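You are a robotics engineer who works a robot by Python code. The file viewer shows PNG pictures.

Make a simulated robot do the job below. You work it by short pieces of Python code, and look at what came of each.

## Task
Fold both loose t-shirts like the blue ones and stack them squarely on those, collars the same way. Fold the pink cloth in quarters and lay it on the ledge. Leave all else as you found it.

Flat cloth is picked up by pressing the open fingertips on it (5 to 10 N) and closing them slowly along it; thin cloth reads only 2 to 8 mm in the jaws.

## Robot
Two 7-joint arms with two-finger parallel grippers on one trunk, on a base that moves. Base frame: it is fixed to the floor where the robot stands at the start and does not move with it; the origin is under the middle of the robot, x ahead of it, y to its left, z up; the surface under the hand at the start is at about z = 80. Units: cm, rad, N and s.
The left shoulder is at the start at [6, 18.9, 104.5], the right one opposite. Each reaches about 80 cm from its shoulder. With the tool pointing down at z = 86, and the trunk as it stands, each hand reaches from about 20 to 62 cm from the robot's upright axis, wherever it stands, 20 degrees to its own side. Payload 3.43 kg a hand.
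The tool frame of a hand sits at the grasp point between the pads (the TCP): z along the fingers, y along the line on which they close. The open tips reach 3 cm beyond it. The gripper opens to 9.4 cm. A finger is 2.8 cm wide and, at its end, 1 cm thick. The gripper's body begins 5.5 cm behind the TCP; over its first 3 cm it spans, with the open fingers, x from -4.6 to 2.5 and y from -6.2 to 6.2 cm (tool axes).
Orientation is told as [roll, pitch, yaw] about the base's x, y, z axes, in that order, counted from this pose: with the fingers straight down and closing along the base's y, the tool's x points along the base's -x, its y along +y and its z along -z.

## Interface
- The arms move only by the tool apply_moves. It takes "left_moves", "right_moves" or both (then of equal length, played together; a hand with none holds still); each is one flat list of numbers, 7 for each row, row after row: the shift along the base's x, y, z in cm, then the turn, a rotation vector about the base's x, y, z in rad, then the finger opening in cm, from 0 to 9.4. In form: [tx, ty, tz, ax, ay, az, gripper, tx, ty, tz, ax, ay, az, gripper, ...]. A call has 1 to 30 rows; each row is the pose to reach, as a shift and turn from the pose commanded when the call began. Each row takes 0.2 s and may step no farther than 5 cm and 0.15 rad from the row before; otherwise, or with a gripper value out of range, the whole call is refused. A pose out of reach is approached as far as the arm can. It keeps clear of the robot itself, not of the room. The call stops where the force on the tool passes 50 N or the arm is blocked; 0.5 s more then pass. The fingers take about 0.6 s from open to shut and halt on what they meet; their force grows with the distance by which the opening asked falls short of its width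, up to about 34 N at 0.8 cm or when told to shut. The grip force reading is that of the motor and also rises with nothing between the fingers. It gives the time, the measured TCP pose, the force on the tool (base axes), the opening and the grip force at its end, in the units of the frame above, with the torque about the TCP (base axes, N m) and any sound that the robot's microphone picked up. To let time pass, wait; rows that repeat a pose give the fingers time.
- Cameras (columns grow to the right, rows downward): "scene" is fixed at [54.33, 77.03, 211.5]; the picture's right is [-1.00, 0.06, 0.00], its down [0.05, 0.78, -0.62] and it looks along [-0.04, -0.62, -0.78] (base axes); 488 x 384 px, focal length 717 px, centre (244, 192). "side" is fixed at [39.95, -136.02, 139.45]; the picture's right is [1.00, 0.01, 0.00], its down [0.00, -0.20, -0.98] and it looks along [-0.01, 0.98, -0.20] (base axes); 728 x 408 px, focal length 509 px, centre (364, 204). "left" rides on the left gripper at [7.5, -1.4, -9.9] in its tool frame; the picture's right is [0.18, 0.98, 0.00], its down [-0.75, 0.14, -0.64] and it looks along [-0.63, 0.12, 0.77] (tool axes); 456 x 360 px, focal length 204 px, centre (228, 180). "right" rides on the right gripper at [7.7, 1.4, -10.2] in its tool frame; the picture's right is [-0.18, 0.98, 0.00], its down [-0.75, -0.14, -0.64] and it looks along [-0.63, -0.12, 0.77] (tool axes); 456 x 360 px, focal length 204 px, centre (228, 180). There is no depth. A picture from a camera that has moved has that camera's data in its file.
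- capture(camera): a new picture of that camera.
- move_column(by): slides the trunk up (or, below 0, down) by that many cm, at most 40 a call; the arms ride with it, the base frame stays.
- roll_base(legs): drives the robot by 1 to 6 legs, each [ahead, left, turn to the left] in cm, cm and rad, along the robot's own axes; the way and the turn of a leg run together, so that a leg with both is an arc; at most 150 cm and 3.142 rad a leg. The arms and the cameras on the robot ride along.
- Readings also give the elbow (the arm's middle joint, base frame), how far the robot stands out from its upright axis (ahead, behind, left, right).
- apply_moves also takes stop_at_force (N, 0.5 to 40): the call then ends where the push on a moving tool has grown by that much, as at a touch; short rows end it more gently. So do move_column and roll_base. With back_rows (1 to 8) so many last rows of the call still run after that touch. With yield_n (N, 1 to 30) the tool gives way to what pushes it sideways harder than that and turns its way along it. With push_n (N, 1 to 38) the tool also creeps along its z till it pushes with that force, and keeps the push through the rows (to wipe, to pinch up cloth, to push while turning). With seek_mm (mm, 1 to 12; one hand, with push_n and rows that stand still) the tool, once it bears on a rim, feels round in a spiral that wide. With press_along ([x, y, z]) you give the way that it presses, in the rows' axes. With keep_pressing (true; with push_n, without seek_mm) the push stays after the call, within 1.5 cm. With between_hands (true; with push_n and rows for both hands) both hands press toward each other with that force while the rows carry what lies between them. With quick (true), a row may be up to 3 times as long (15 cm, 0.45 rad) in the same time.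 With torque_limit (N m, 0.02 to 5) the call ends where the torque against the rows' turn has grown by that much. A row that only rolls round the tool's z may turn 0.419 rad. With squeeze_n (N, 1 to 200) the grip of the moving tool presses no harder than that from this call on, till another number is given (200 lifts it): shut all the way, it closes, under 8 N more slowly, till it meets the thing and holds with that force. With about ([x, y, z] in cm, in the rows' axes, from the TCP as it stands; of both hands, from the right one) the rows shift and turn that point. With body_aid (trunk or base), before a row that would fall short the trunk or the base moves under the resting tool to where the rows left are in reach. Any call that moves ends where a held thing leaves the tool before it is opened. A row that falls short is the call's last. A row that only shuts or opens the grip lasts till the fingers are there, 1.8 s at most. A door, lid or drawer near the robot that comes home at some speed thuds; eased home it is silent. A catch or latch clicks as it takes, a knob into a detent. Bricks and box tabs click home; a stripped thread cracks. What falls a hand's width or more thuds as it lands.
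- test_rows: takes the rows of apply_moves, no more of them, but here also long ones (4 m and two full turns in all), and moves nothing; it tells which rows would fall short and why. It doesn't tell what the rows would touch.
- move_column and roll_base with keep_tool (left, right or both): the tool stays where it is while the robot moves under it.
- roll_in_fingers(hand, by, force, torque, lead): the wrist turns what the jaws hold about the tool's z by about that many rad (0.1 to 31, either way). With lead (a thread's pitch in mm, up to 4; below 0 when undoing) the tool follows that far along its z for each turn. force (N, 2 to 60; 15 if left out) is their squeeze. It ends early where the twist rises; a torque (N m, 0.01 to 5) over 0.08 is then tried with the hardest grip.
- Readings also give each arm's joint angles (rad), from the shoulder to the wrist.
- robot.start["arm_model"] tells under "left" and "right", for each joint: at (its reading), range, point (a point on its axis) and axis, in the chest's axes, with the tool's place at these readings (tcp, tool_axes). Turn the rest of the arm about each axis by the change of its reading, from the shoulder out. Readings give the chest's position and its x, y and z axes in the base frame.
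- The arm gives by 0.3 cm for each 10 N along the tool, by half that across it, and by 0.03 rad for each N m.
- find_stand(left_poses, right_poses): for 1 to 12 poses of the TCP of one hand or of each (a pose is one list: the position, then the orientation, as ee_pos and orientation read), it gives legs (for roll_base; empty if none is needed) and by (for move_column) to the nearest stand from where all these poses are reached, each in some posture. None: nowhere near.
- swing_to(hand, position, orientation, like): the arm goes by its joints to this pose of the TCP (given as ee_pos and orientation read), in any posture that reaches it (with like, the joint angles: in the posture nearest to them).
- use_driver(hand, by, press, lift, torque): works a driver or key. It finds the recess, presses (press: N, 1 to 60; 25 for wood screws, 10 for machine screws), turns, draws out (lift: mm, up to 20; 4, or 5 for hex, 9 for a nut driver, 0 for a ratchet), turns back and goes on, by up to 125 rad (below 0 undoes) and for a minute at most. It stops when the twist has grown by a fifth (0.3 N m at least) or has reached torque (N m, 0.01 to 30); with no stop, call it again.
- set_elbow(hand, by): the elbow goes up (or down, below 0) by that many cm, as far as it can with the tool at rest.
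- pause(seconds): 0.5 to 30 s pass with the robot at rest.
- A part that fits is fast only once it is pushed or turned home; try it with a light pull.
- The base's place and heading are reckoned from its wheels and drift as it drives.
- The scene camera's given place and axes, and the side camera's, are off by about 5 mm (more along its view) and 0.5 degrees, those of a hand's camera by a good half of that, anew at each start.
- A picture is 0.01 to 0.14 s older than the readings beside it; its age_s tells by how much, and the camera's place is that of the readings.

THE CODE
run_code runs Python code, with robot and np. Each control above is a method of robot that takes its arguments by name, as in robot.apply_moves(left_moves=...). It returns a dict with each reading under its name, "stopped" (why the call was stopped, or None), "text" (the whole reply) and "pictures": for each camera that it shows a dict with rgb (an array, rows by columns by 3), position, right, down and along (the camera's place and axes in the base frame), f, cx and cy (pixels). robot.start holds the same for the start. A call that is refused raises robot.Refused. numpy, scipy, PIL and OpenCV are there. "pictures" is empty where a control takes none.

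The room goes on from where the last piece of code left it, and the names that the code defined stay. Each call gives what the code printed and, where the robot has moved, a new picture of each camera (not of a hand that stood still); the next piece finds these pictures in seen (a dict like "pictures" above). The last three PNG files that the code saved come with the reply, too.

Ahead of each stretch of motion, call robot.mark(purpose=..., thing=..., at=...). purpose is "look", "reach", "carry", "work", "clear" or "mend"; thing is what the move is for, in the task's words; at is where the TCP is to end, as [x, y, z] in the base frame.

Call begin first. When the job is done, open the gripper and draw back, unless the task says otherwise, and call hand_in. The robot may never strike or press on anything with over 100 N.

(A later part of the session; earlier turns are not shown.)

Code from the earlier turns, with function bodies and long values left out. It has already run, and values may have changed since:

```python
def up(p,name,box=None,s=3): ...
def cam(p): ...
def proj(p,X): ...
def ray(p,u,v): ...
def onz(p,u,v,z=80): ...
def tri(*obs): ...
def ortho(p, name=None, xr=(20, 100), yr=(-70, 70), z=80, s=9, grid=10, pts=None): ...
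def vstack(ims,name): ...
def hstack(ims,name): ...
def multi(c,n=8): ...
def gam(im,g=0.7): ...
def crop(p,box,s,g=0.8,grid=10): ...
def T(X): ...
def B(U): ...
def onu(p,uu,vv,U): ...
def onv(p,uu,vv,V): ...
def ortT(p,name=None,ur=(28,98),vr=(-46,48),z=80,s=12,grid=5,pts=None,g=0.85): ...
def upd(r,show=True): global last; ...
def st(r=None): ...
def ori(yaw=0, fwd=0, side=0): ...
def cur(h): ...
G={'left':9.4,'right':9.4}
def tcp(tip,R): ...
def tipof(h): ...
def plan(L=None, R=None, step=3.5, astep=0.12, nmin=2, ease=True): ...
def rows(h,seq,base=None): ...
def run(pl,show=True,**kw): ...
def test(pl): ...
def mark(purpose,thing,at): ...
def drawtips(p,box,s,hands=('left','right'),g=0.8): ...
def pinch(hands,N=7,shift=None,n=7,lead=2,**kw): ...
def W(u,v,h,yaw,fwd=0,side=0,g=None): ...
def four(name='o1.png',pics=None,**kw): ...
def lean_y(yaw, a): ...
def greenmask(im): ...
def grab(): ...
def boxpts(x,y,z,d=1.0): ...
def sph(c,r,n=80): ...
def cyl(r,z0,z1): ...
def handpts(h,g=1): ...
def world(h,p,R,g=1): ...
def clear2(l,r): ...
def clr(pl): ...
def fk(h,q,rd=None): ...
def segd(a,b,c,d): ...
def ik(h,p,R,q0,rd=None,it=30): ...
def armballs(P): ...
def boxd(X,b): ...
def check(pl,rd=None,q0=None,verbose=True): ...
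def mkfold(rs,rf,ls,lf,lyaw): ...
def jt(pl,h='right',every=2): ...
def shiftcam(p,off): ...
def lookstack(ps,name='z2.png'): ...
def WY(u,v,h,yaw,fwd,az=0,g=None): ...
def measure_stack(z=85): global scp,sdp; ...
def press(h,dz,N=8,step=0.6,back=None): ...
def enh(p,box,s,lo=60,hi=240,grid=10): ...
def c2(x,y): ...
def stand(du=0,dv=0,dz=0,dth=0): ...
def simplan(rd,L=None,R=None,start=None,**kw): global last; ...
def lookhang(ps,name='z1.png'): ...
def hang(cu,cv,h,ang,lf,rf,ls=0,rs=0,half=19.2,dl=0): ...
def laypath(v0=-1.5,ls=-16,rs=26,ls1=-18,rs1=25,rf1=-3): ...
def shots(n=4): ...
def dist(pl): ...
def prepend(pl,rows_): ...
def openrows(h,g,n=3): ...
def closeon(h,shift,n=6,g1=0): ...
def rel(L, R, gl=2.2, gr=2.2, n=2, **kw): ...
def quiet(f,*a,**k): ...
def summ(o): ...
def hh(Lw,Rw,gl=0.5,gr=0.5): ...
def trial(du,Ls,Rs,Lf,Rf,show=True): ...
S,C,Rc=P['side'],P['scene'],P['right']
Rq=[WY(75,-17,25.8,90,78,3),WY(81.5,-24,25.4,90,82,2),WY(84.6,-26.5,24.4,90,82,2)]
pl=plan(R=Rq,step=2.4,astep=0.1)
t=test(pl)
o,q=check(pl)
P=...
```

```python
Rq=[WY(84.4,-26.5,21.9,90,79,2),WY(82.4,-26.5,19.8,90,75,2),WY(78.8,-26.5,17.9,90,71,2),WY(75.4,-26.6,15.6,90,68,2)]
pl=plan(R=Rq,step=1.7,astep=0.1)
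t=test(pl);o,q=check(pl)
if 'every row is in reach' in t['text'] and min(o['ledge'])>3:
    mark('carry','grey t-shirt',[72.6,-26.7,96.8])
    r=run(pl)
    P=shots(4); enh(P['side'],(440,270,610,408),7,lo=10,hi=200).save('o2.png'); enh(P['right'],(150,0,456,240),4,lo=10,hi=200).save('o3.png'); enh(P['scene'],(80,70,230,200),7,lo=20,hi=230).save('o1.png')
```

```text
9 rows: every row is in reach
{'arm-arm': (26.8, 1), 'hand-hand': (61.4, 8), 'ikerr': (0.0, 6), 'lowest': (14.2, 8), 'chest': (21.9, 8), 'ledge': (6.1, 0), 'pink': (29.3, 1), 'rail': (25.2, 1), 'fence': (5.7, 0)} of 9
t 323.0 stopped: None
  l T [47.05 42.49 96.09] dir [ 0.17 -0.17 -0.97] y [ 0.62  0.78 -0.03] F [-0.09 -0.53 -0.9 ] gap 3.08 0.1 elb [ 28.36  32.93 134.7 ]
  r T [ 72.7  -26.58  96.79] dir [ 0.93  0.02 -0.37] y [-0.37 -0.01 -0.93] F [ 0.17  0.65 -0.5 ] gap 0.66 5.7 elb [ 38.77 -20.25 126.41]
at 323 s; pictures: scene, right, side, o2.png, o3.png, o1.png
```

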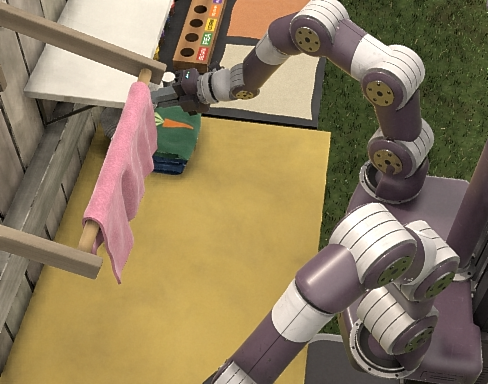

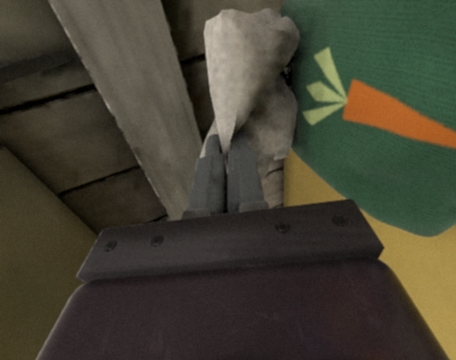

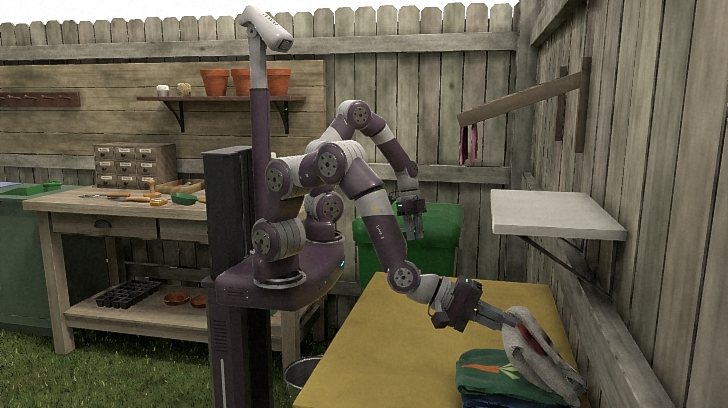

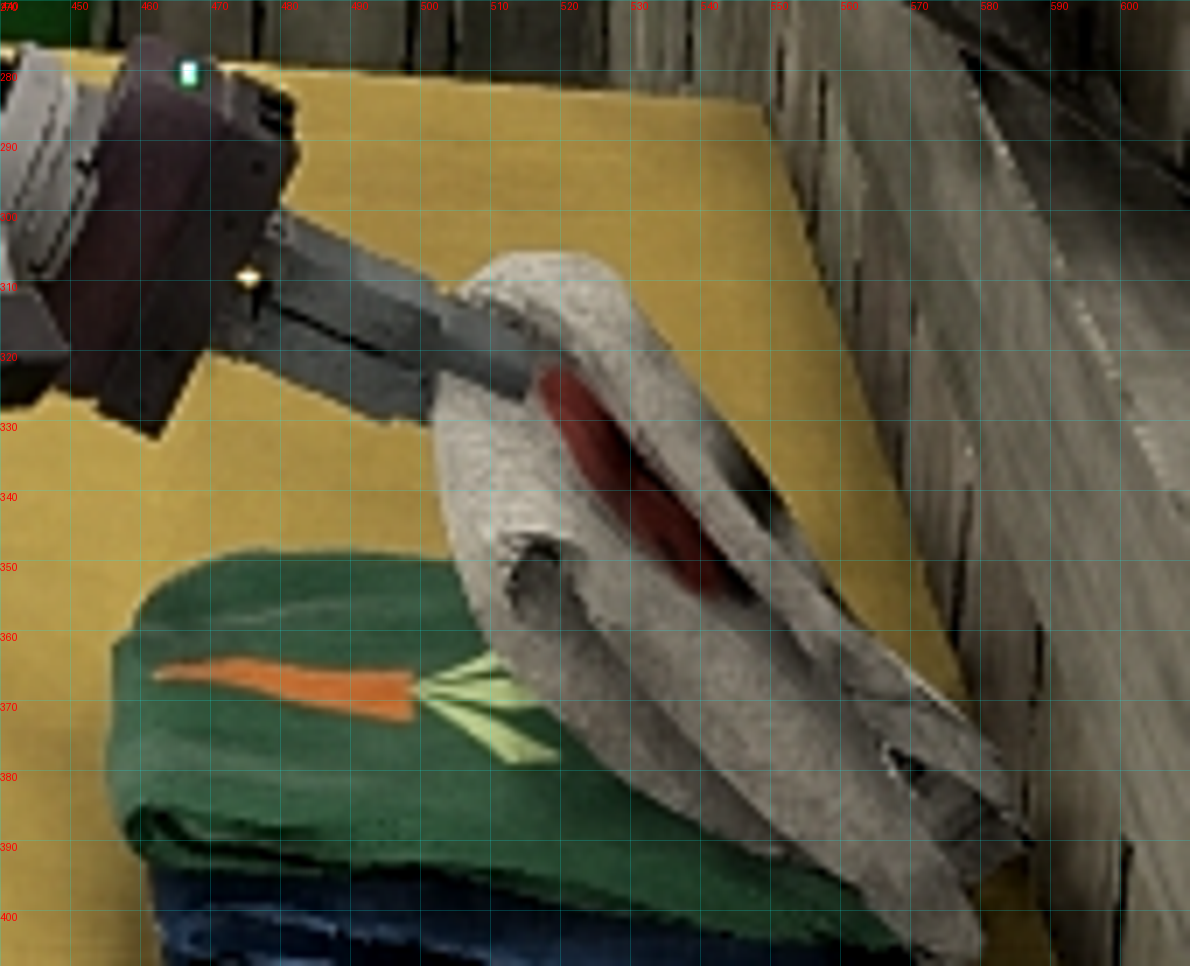

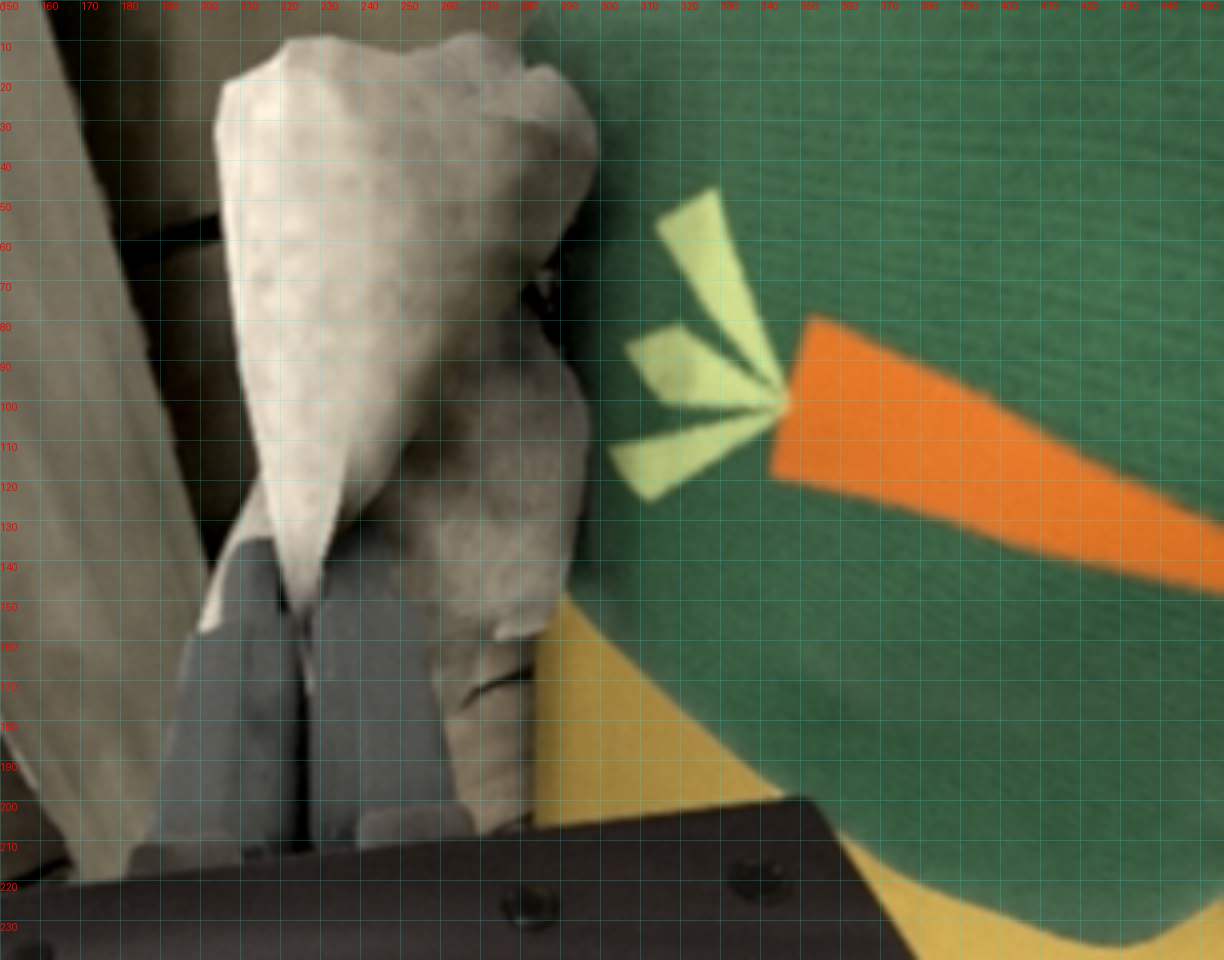

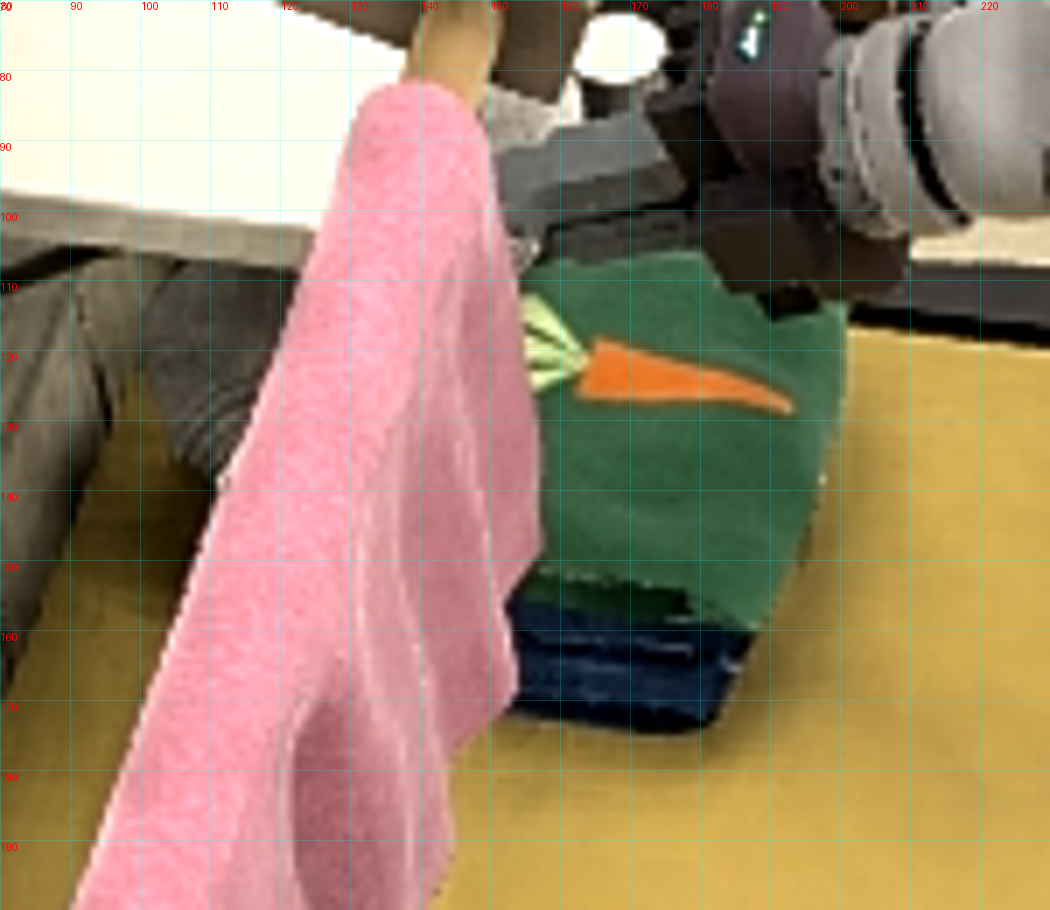

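```python
S,C,Rc=P['side'],P['scene'],P['right']
for a,b in [((585,391),(100,120)),((578,375),(100,120)),((578,375),(105,135)),((565,363),(111,140))]:
    X,e=tri((S,*a),(C,*b)); print(a,b,T(X).round(1),e)
for px in [(579,405),(586,390),(578,374),(568,404)]: print(px,[T(onz(S,*px,z=z)).round(1).tolist() for z in (84,85.5,87)])
for px in [(100,120),(105,135),(111,140),(103,108)]: print(px,[T(onz(C,*px,z=z)).round(1).tolist() for z in (84,85.5,87)])
for a,b in [((346,100),(164,121)),((327,47),(155,112))]:
    X,e=tri((Rc,*a),(C,*b)); print(T(X).round(1),e)
X,e=tri((Rc,346,100),(S,498.5,368.5)); print(T(X).round(1),e)
X,e=tri((Rc,250,13),(S,516,347)); print('fold corner',T(X).round(1),e)
```

```text
(585, 391) (100, 120) [ 89.5 -29.2  85.2] [0.16, 0.16]
(578, 375) (100, 120) [ 88.5 -27.2  87.3] [0.25, 0.25]
(578, 375) (105, 135) [ 88.  -24.6  85.4] [0.91, 0.91]
(565, 363) (111, 140) [ 85.8 -22.3  86.5] [0.96, 0.96]
(579, 405) [[87.8, -32.4, 84.0], [87.3, -34.9, 85.5], [86.7, -37.4, 87.0]]
(586, 390) [[90.0, -26.9, 84.0], [89.4, -29.5, 85.5], [88.8, -32.1, 87.0]]
(578, 374) [[89.6, -21.0, 84.0], [89.0, -23.8, 85.5], [88.4, -26.5, 87.0]]
(568, 404) [[85.9, -32.5, 84.0], [85.4, -35.0, 85.5], [84.9, -37.5, 87.0]]
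(100, 120) [[90.2, -30.3, 84.0], [89.5, -29.0, 85.5], [88.9, -27.6, 87.0]]
(105, 135) [[87.6, -25.6, 84.0], [87.0, -24.3, 85.5], [86.4, -22.9, 87.0]]
(111, 140) [[85.7, -24.2, 84.0], [85.1, -22.9, 85.5], [84.5, -21.6, 87.0]]
(103, 108) [[90.6, -34.5, 84.0], [89.9, -33.1, 85.5], [89.3, -31.7, 87.0]]
[ 73.1 -28.5  88. ] [0.12, 0.12]
[ 75.9 -31.3  87.7] [0.26, 0.26]
[ 73.4 -28.2  87.3] [0.09, 0.09]
fold corner [ 75.6 -33.6  94. ] [0.89, 0.89]
at 323 s; pictures: none, as the robot has not moved
```

```python
Rq=[WY(72.8,-25.3,14.6,90,66,1),WY(70.6,-24.9,13.2,90,64,0),WY(69.7,-26.0,11.3,90,62,0),WY(69.3,-27.0,9.6,90,60,0)]
pl=plan(R=Rq,step=1.5,astep=0.1)
t=test(pl);o,q=check(pl)
if 'every row is in reach' in t['text'] and min(o['ledge'])>3:
    mark('carry','grey t-shirt',[66.7,-27,91.2])
    r=run(pl)
    P=shots(5); enh(P['side'],(430,290,600,408),7,lo=10,hi=200).save('o2.png'); enh(P['right'],(150,0,456,240),4,lo=10,hi=200).save('o3.png'); enh(P['scene'],(80,70,230,200),7,lo=20,hi=230).save('o1.png')
```

```text
8 rows: every row is in reach
{'arm-arm': (26.8, 2), 'hand-hand': (58.6, 4), 'ikerr': (0.0, 5), 'lowest': (8.6, 7), 'chest': (16.6, 5), 'ledge': (12.8, 0), 'pink': (31.5, 0), 'rail': (27.2, 0), 'fence': (15.1, 0)} of 8
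t 325.1 stopped: None
  l T [47.04 42.49 96.09] dir [ 0.17 -0.17 -0.97] y [ 0.62  0.78 -0.03] F [-0.09 -0.53 -1.  ] gap 3.08 0.0 elb [ 28.36  32.93 134.7 ]
  r T [ 66.71 -27.08  91.23] dir [ 0.86  0.01 -0.5 ] y [-0.5   0.   -0.86] F [ 0.15  0.24 -0.1 ] gap 0.66 5.6 elb [ 37.87 -21.18 125.91]
at 327 s; pictures: scene, right, side, o2.png, o3.png, o1.png
```

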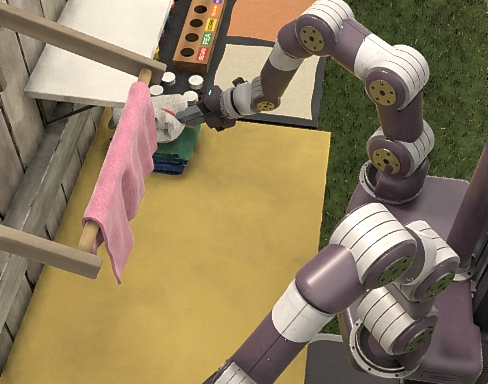

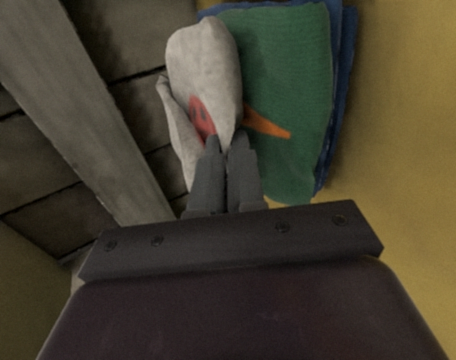

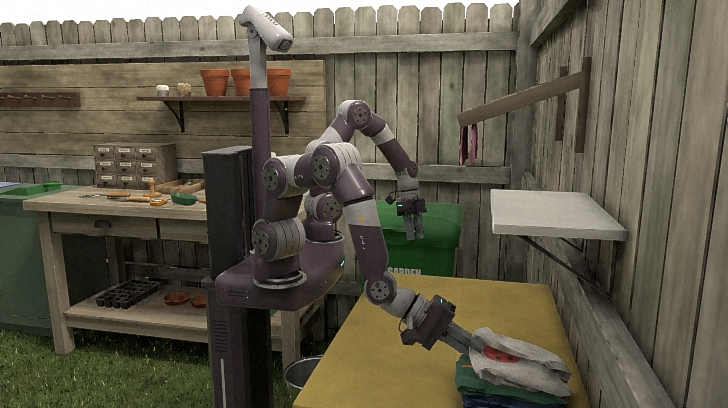

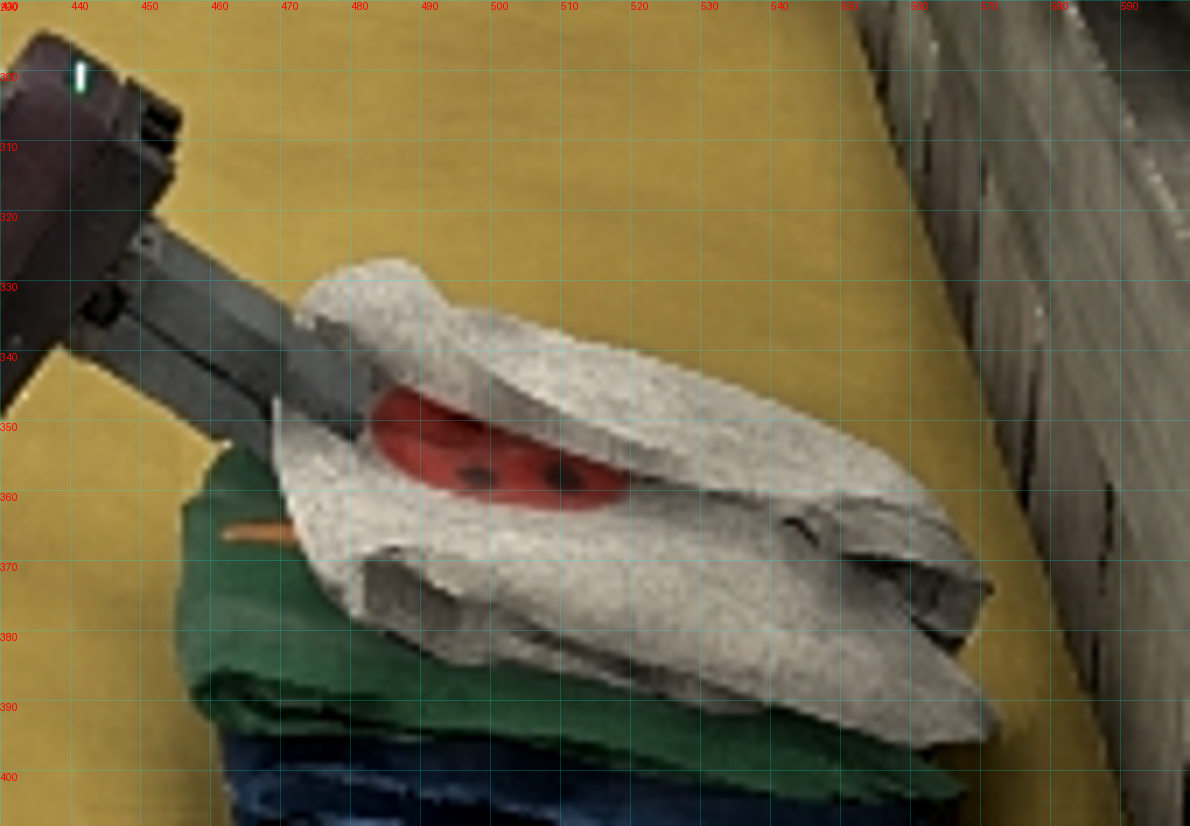

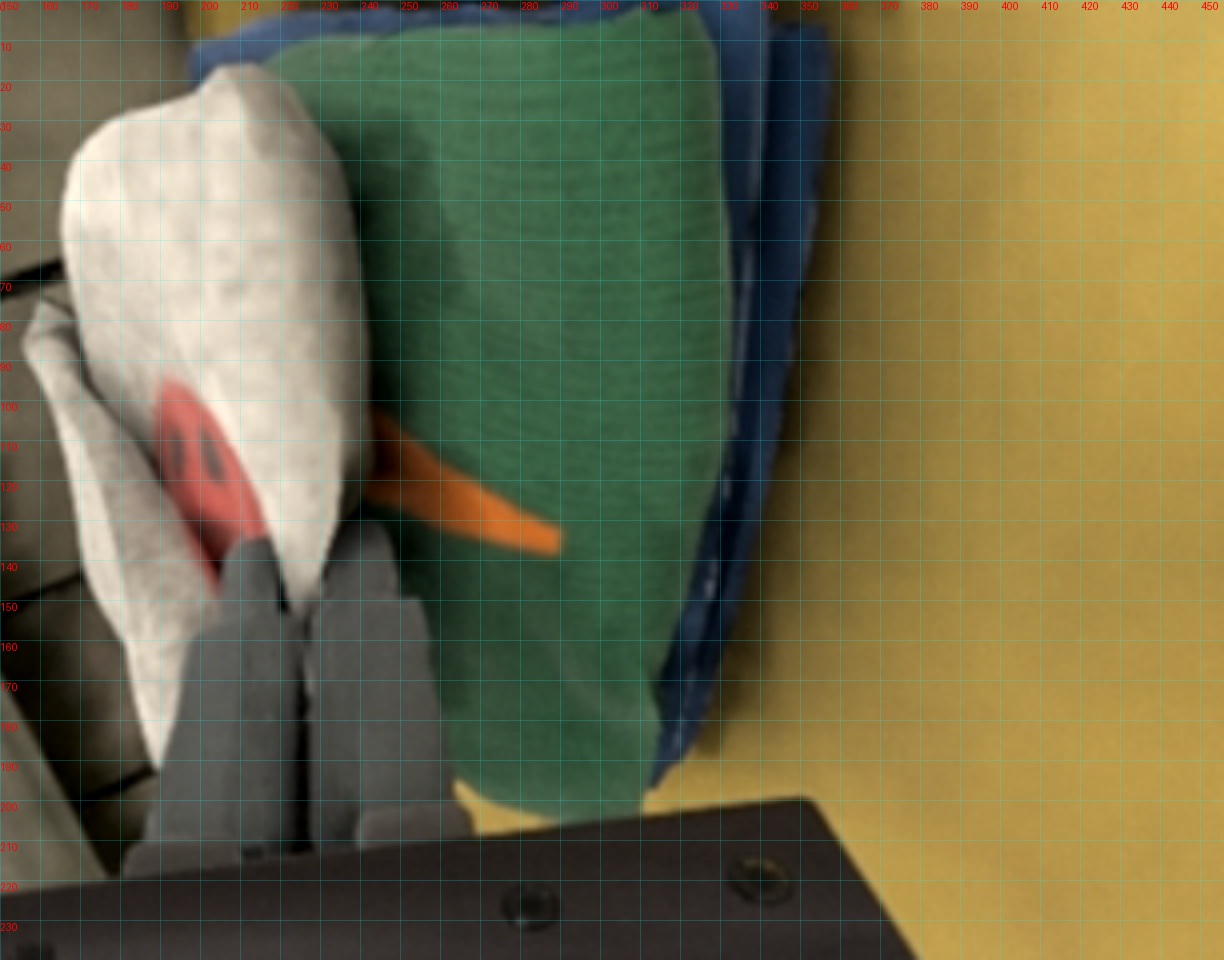

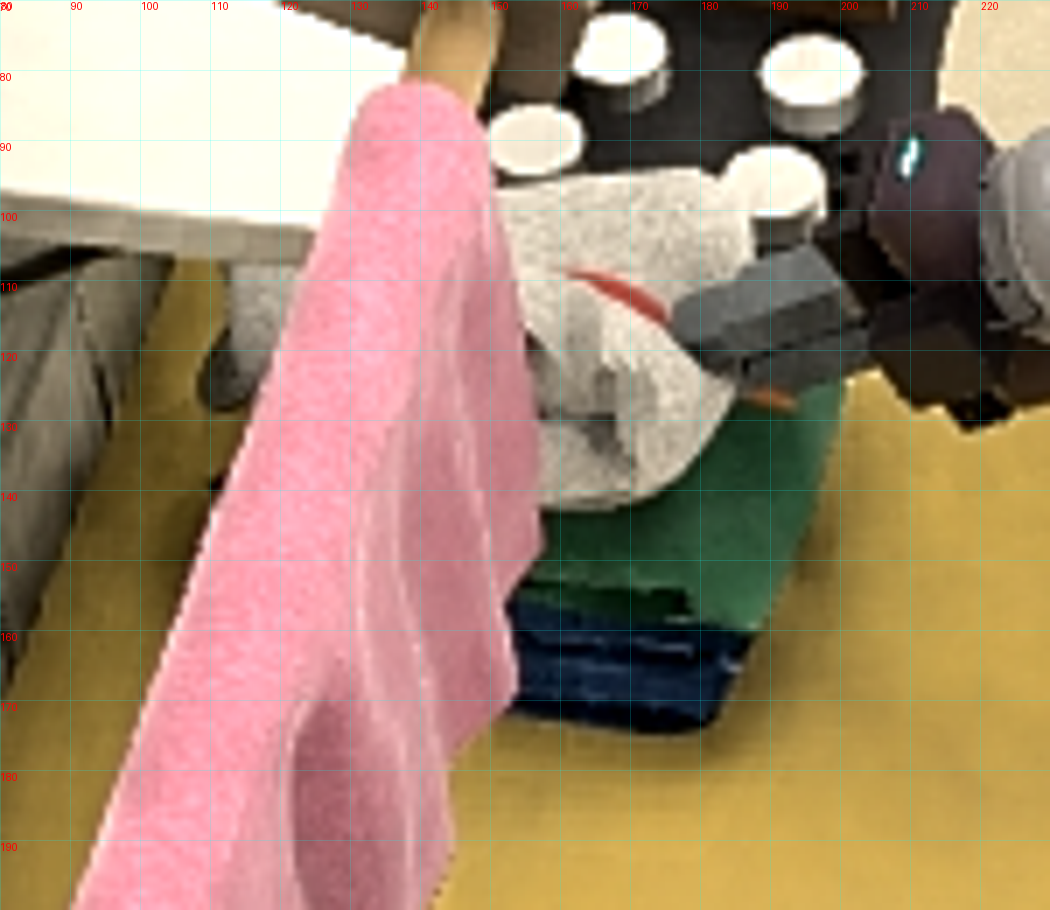

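```python
pl1=plan(R=[WY(67.9,-27.1,9.3,90,60,0)],step=0.8)
n1=len(pl1['right']); p,R,g=pl1['right'][-1]
tail=[WY(65.5,-27.1,9.5,90,61,0,2.6),WY(62.5,-27.1,10.5,90,60,0,2.6),WY(60.5,-27.1,13,85,52,0,2.6)]
import copy
def plan_from(starts,**kw):
    # plan from given (p,R,g) starts instead of the present pose
    global cur
    keepcur=cur; keepG=dict(G)
    try:
        def cur_(h): return (starts[h][0],starts[h][1]) if h in starts else keepcur(h)
        globals()['cur']=cur_
        for h in starts: G[h]=starts[h][2]
        return plan(**kw)
    finally:
        globals()['cur']=keepcur; G.update(keepG)
pl2=plan_from({'right':(p,R,2.6)},R=tail,step=2.0)
pl={'right':pl1['right']+[(p,R,2.6)]*3+pl2['right']}
t=test(pl);o,q=check(pl)
if 'every row is in reach' in t['text'] and min(o['chest'])>3:
    mark('clear','grey t-shirt',[58,-27.1,95])
    r=run(pl)
    P=shots(5); enh(P['side'],(430,290,600,408),7,lo=10,hi=200).save('o2.png'); enh(P['right'],(100,0,400,240),4,lo=10,hi=200).save('o3.png'); enh(P['scene'],(80,70,230,200),7,lo=20,hi=230).save('o1.png')
```

```text
12 rows: every row is in reach
{'arm-arm': (25.7, 11), 'hand-hand': (60.3, 11), 'ikerr': (0.0, 6), 'lowest': (7.4, 3), 'chest': (11.4, 9), 'ledge': (19.0, 0), 'pink': (32.9, 0), 'rail': (28.7, 0), 'fence': (20.9, 0)} of 12
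t 330.5 stopped: None
  l T [46.99 42.49 96.11] dir [ 0.17 -0.17 -0.97] y [ 0.62  0.78 -0.03] F [ 0.01 -0.51 -1.  ] gap 3.08 0.0 elb [ 28.36  32.93 134.7 ]
  r T [ 58.05 -27.05  95.  ] dir [ 0.79 -0.   -0.61] y [-0.61  0.09 -0.79] F [ 0.06  0.22 -0.1 ] gap 2.57 0.1 elb [ 31.28 -19.61 131.7 ]
at 330 s; pictures: scene, right, side, o2.png, o3.png, o1.png
```

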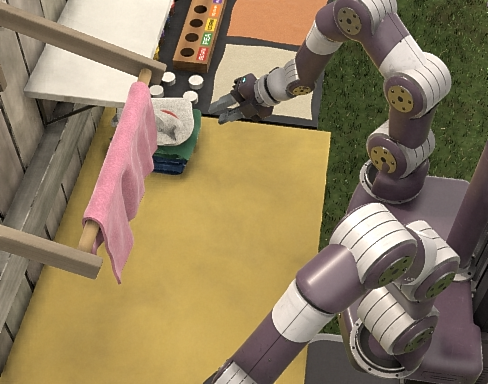

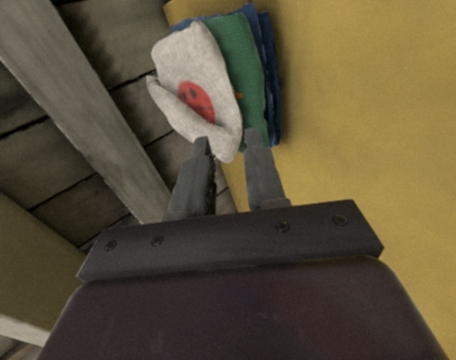

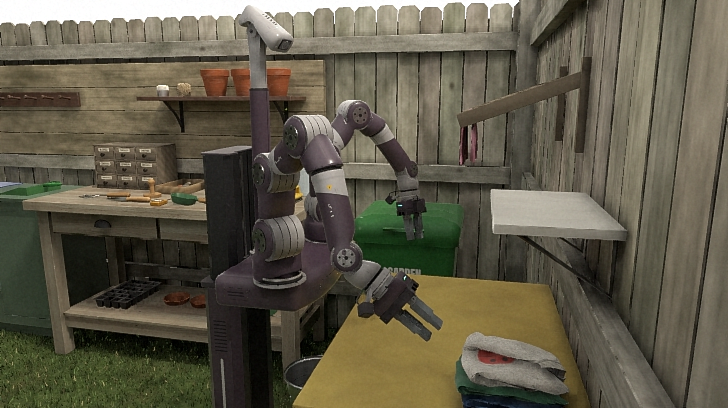

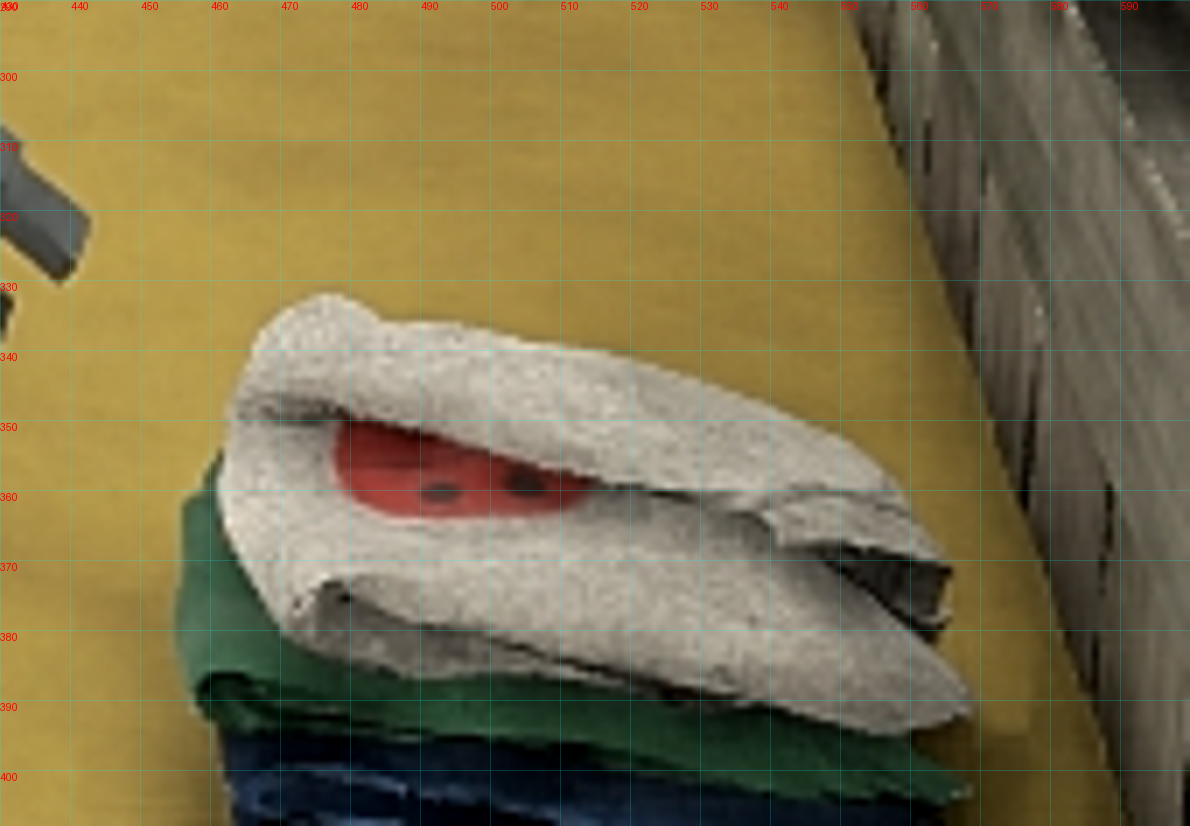

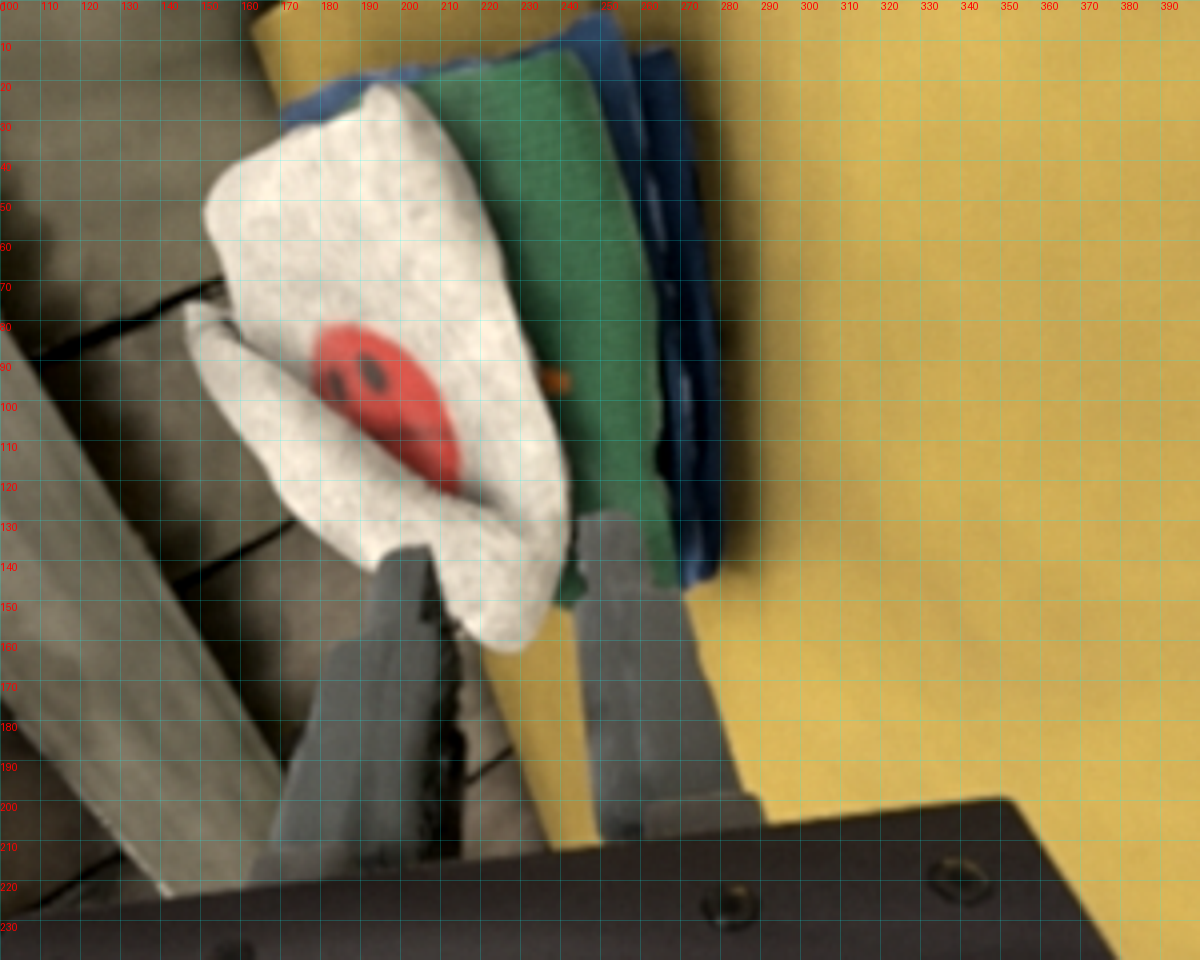

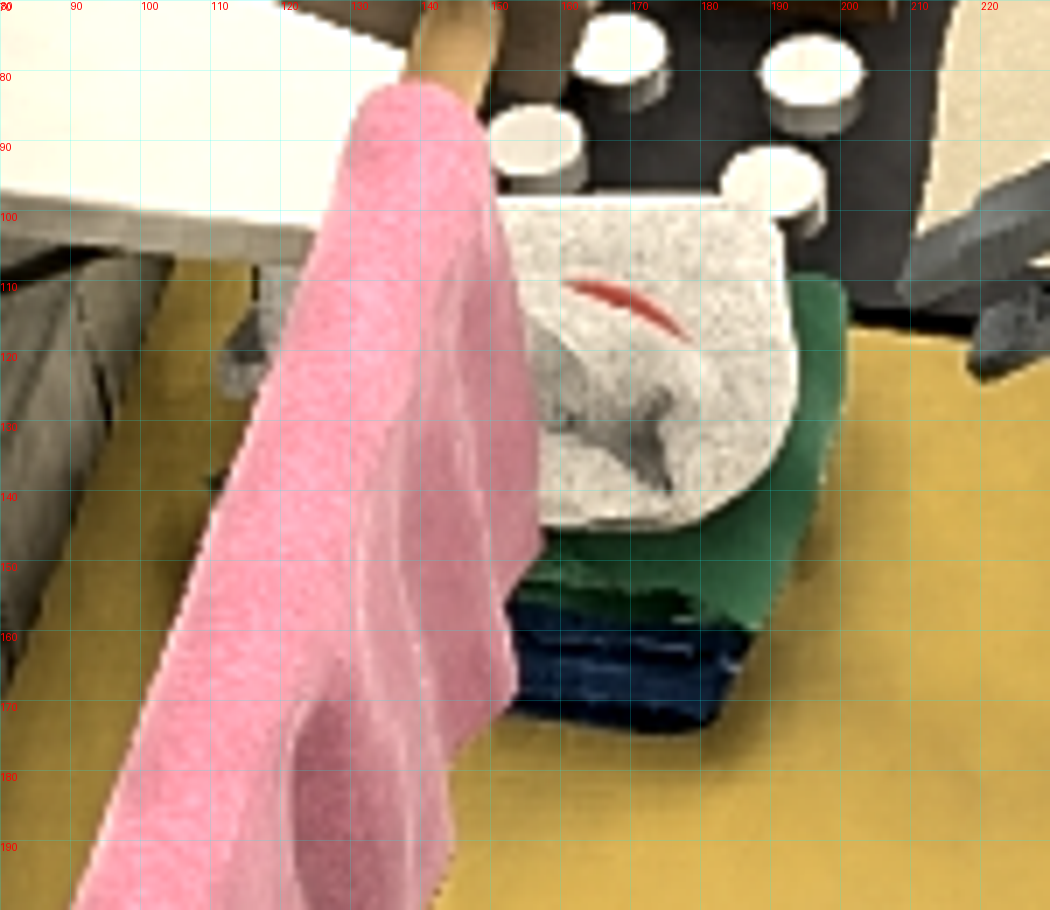

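```python
S,C,Rc=P['side'],P['scene'],P['right']
for nm,obs in [('spot1',[(S,492.5,360.3),(Rc,193,93)]),('spot2',[(S,504.5,359.3),(Rc,184,97)]),('collar tip',[(S,565,371),(Rc,147,76)]),('bird near',[(S,478,350),(Rc,214,123)]),('-v fold corner',[(S,472,378),(Rc,195,21)]),('+v corner',[(S,476,332),(Rc,224,161)]),('-v shoulder',[(S,568,391),(Rc,152,52)]),('valley far',[(S,514,359),(Rc,178,97)]),('collar front',[(S,540,364),(Rc,160,86)])]:
    X,e=tri(*obs); print(nm,T(X).round(1),e)
for px in [(160,145),(175,145),(190,135),(194,122),(160,98),(182,98)]: print(px,[T(onz(C,*px,z=z)).round(1).tolist() for z in (87.5,89.5)])
for px in [(490,336),(510,340),(530,345),(550,353)]: print(px,[onv(S,*px,v).round(1).tolist() for v in (-25,-22)])
```

```text
spot1 [ 72.1 -28.6  89. ] [0.01, 0.01]
spot2 [ 74.4 -28.   89.3] [0.07, 0.07]
collar tip [ 85.3 -30.4  89.5] [0.05, 0.05]
bird near [ 69.3 -25.3  89.2] [0.03, 0.03]
-v fold corner [ 68.3 -34.7  88.2] [0.03, 0.03]
+v corner [ 68.8 -20.3  90.3] [0.43, 0.43]
-v shoulder [ 85.6 -33.   87. ] [0.07, 0.07]
valley far [ 76.2 -27.9  89.5] [0.02, 0.02]
collar front [ 80.9 -29.1  89.6] [0.01, 0.01]
(160, 145) [[72.6, -21.3, 87.5], [72.0, -19.5, 89.5]]
(175, 145) [[69.1, -21.8, 87.5], [68.6, -20.0, 89.5]]
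(190, 135) [[66.3, -25.5, 87.5], [65.8, -23.6, 89.5]]
(194, 122) [[66.2, -29.8, 87.5], [65.7, -27.9, 89.5]]
(160, 98) [[76.1, -36.7, 87.5], [75.4, -34.7, 89.5]]
(182, 98) [[70.7, -37.5, 87.5], [70.1, -35.4, 89.5]]
(490, 336) [[71.6, -25.0, 92.4], [71.7, -22.0, 91.0]]
(510, 340) [[75.5, -25.0, 92.0], [75.7, -22.0, 90.5]]
(530, 345) [[79.4, -25.0, 91.3], [79.7, -22.0, 89.8]]
(550, 353) [[83.2, -25.0, 90.0], [83.7, -22.0, 88.5]]
at 330 s; pictures: none, as the robot has not moved
```

```python
Rq=[W(63,-27.8,15.5,62,44,0,2),W(69,-29.5,16,30,38,0,1.2),W(75.5,-31,14,8,35,0,0.6),W(79.3,-31.6,11.3,0,35,0,0.6)]
pl=plan(R=Rq,step=3.0,astep=0.13)
t=test(pl);o,q=check(pl); print(np.round(o['ledge'],1),q['right'].round(2))
H=world('right',*pl['right'][-1][:2],0.6); m=(H[:,0]>65.5)&(H[:,0]<72); print(H[m,2].min())
if 'every row is in reach' in t['text'] and min(o['ledge'])>2.5:
    mark('reach','grey t-shirt',[77.6,-31.6,93.9])
    r=run(pl)
    P=shots(5); enh(P['side'],(430,290,600,408),7,lo=10,hi=200).save('o2.png'); enh(P['right'],(100,0,400,240),4,lo=10,hi=220).save('o3.png')
```

```text
14 rows: every row is in reach
{'arm-arm': (25.7, 0), 'hand-hand': (60.2, 0), 'ikerr': (0.0, 9), 'lowest': (10.6, 13), 'chest': (14.1, 0), 'ledge': (2.9, 12), 'pink': (30.1, 13), 'rail': (25.5, 13), 'fence': (10.1, 13)} of 14
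[18.6 16.9 15.5 14.2 13.1 12.  10.8  9.5  8.3  7.5  5.7  3.8  2.9  2.9] [ 0.41  0.96 -0.22  1.51 -2.49 -0.39  2.19]
96.63134439657351
t 333.6 stopped: None
  l T [47.01 42.46 96.11] dir [ 0.17 -0.17 -0.97] y [ 0.62  0.78 -0.03] F [-0.17 -0.65 -0.9 ] gap 3.08 0.0 elb [ 28.23  32.9  134.7 ]
  r T [ 77.6  -31.66  93.77] dir [ 0.57  0.   -0.82] y [-0.  1.  0.] F [-0.3   0.45 -0.4 ] gap 0.66 0.1 elb [ 44.56 -22.39 125.09]
at 334 s; pictures: scene, right, side, o2.png, o3.png
```

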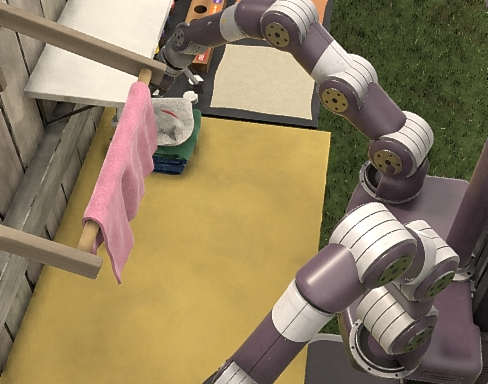

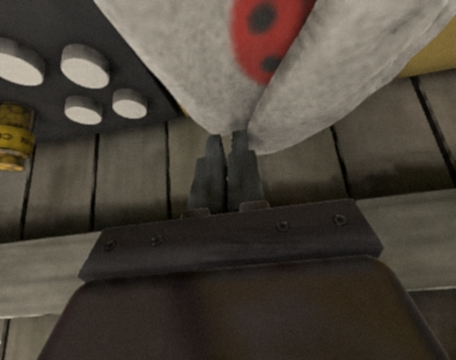

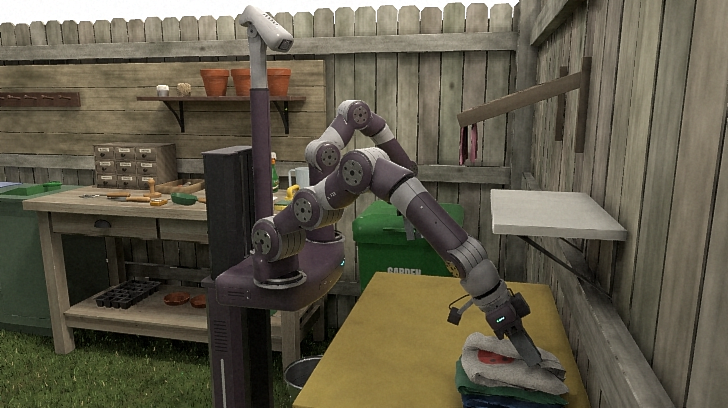

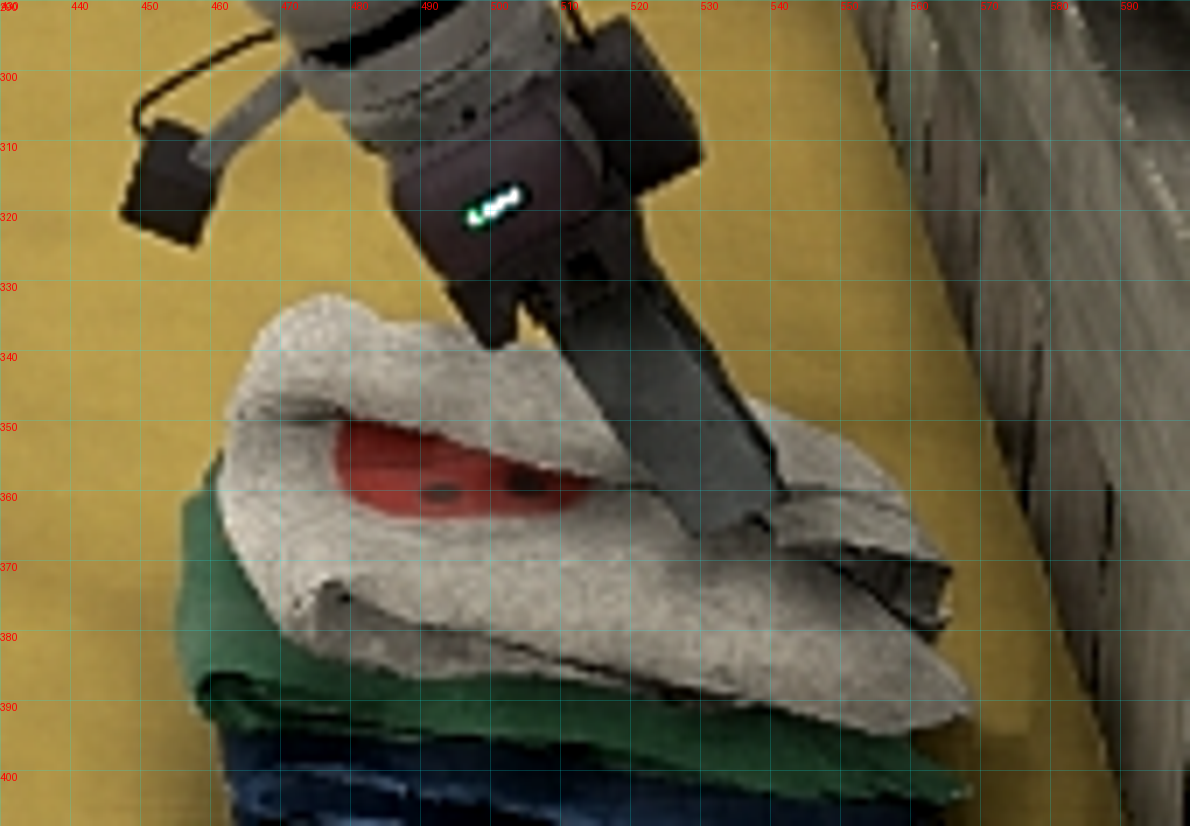

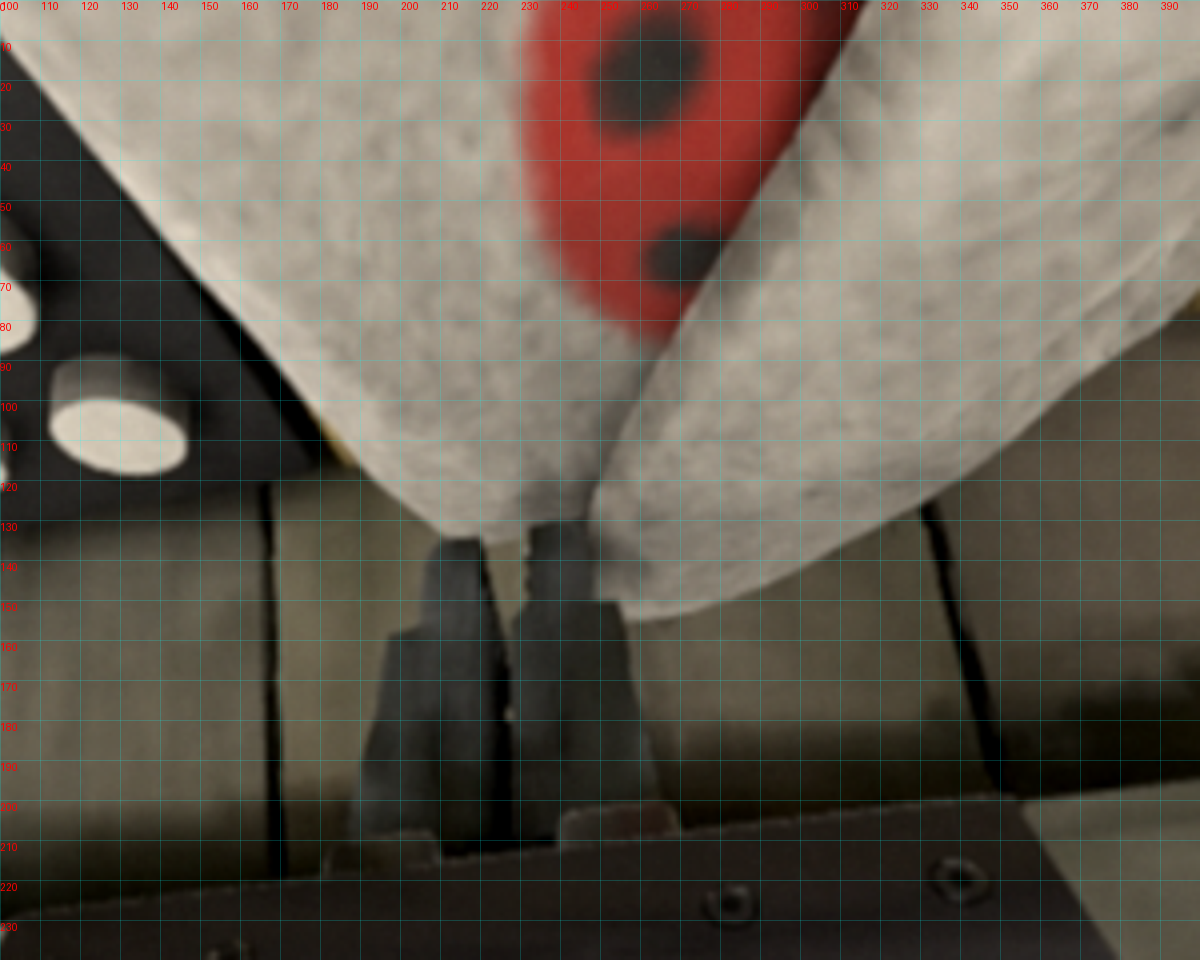

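```python
n=9; mv=[]
for i in range(1,n+1): mv+=[*B([1.6*min(1,i/3),0.2*min(1,i/3),-4.6*i/n]),0,0,0,0.6]
mark('work','grey t-shirt',[79.2,-31.4,90])
r=upd(robot.apply_moves(right_moves=[float(x) for x in mv],stop_at_force=1.6)); print(tipof('right'))
P=shots(4); enh(P['side'],(430,290,600,408),7,lo=10,hi=200).save('o2.png')
```

```text
t 336.6 stopped: stopped in row 9 (right hand): the force on the tool changed by as much as was asked; the commanded pose now lies on the row's line, as far along as the tool got
  l T [47.03 42.49 96.1 ] dir [ 0.17 -0.17 -0.97] y [ 0.62  0.78 -0.03] F [-0.17 -0.65 -0.9 ] gap 3.08 0.0 elb [ 28.23  32.9  134.7 ]
  r T [ 79.24 -31.43  89.48] dir [ 0.57  0.   -0.82] y [-0.  1.  0.] F [0.2  0.04 1.2 ] gap 0.59 0.0 elb [ 46.58 -22.8  121.8 ]
[ 80.96 -31.42  87.02]
at 338 s; pictures: scene, right, side, o2.png
```

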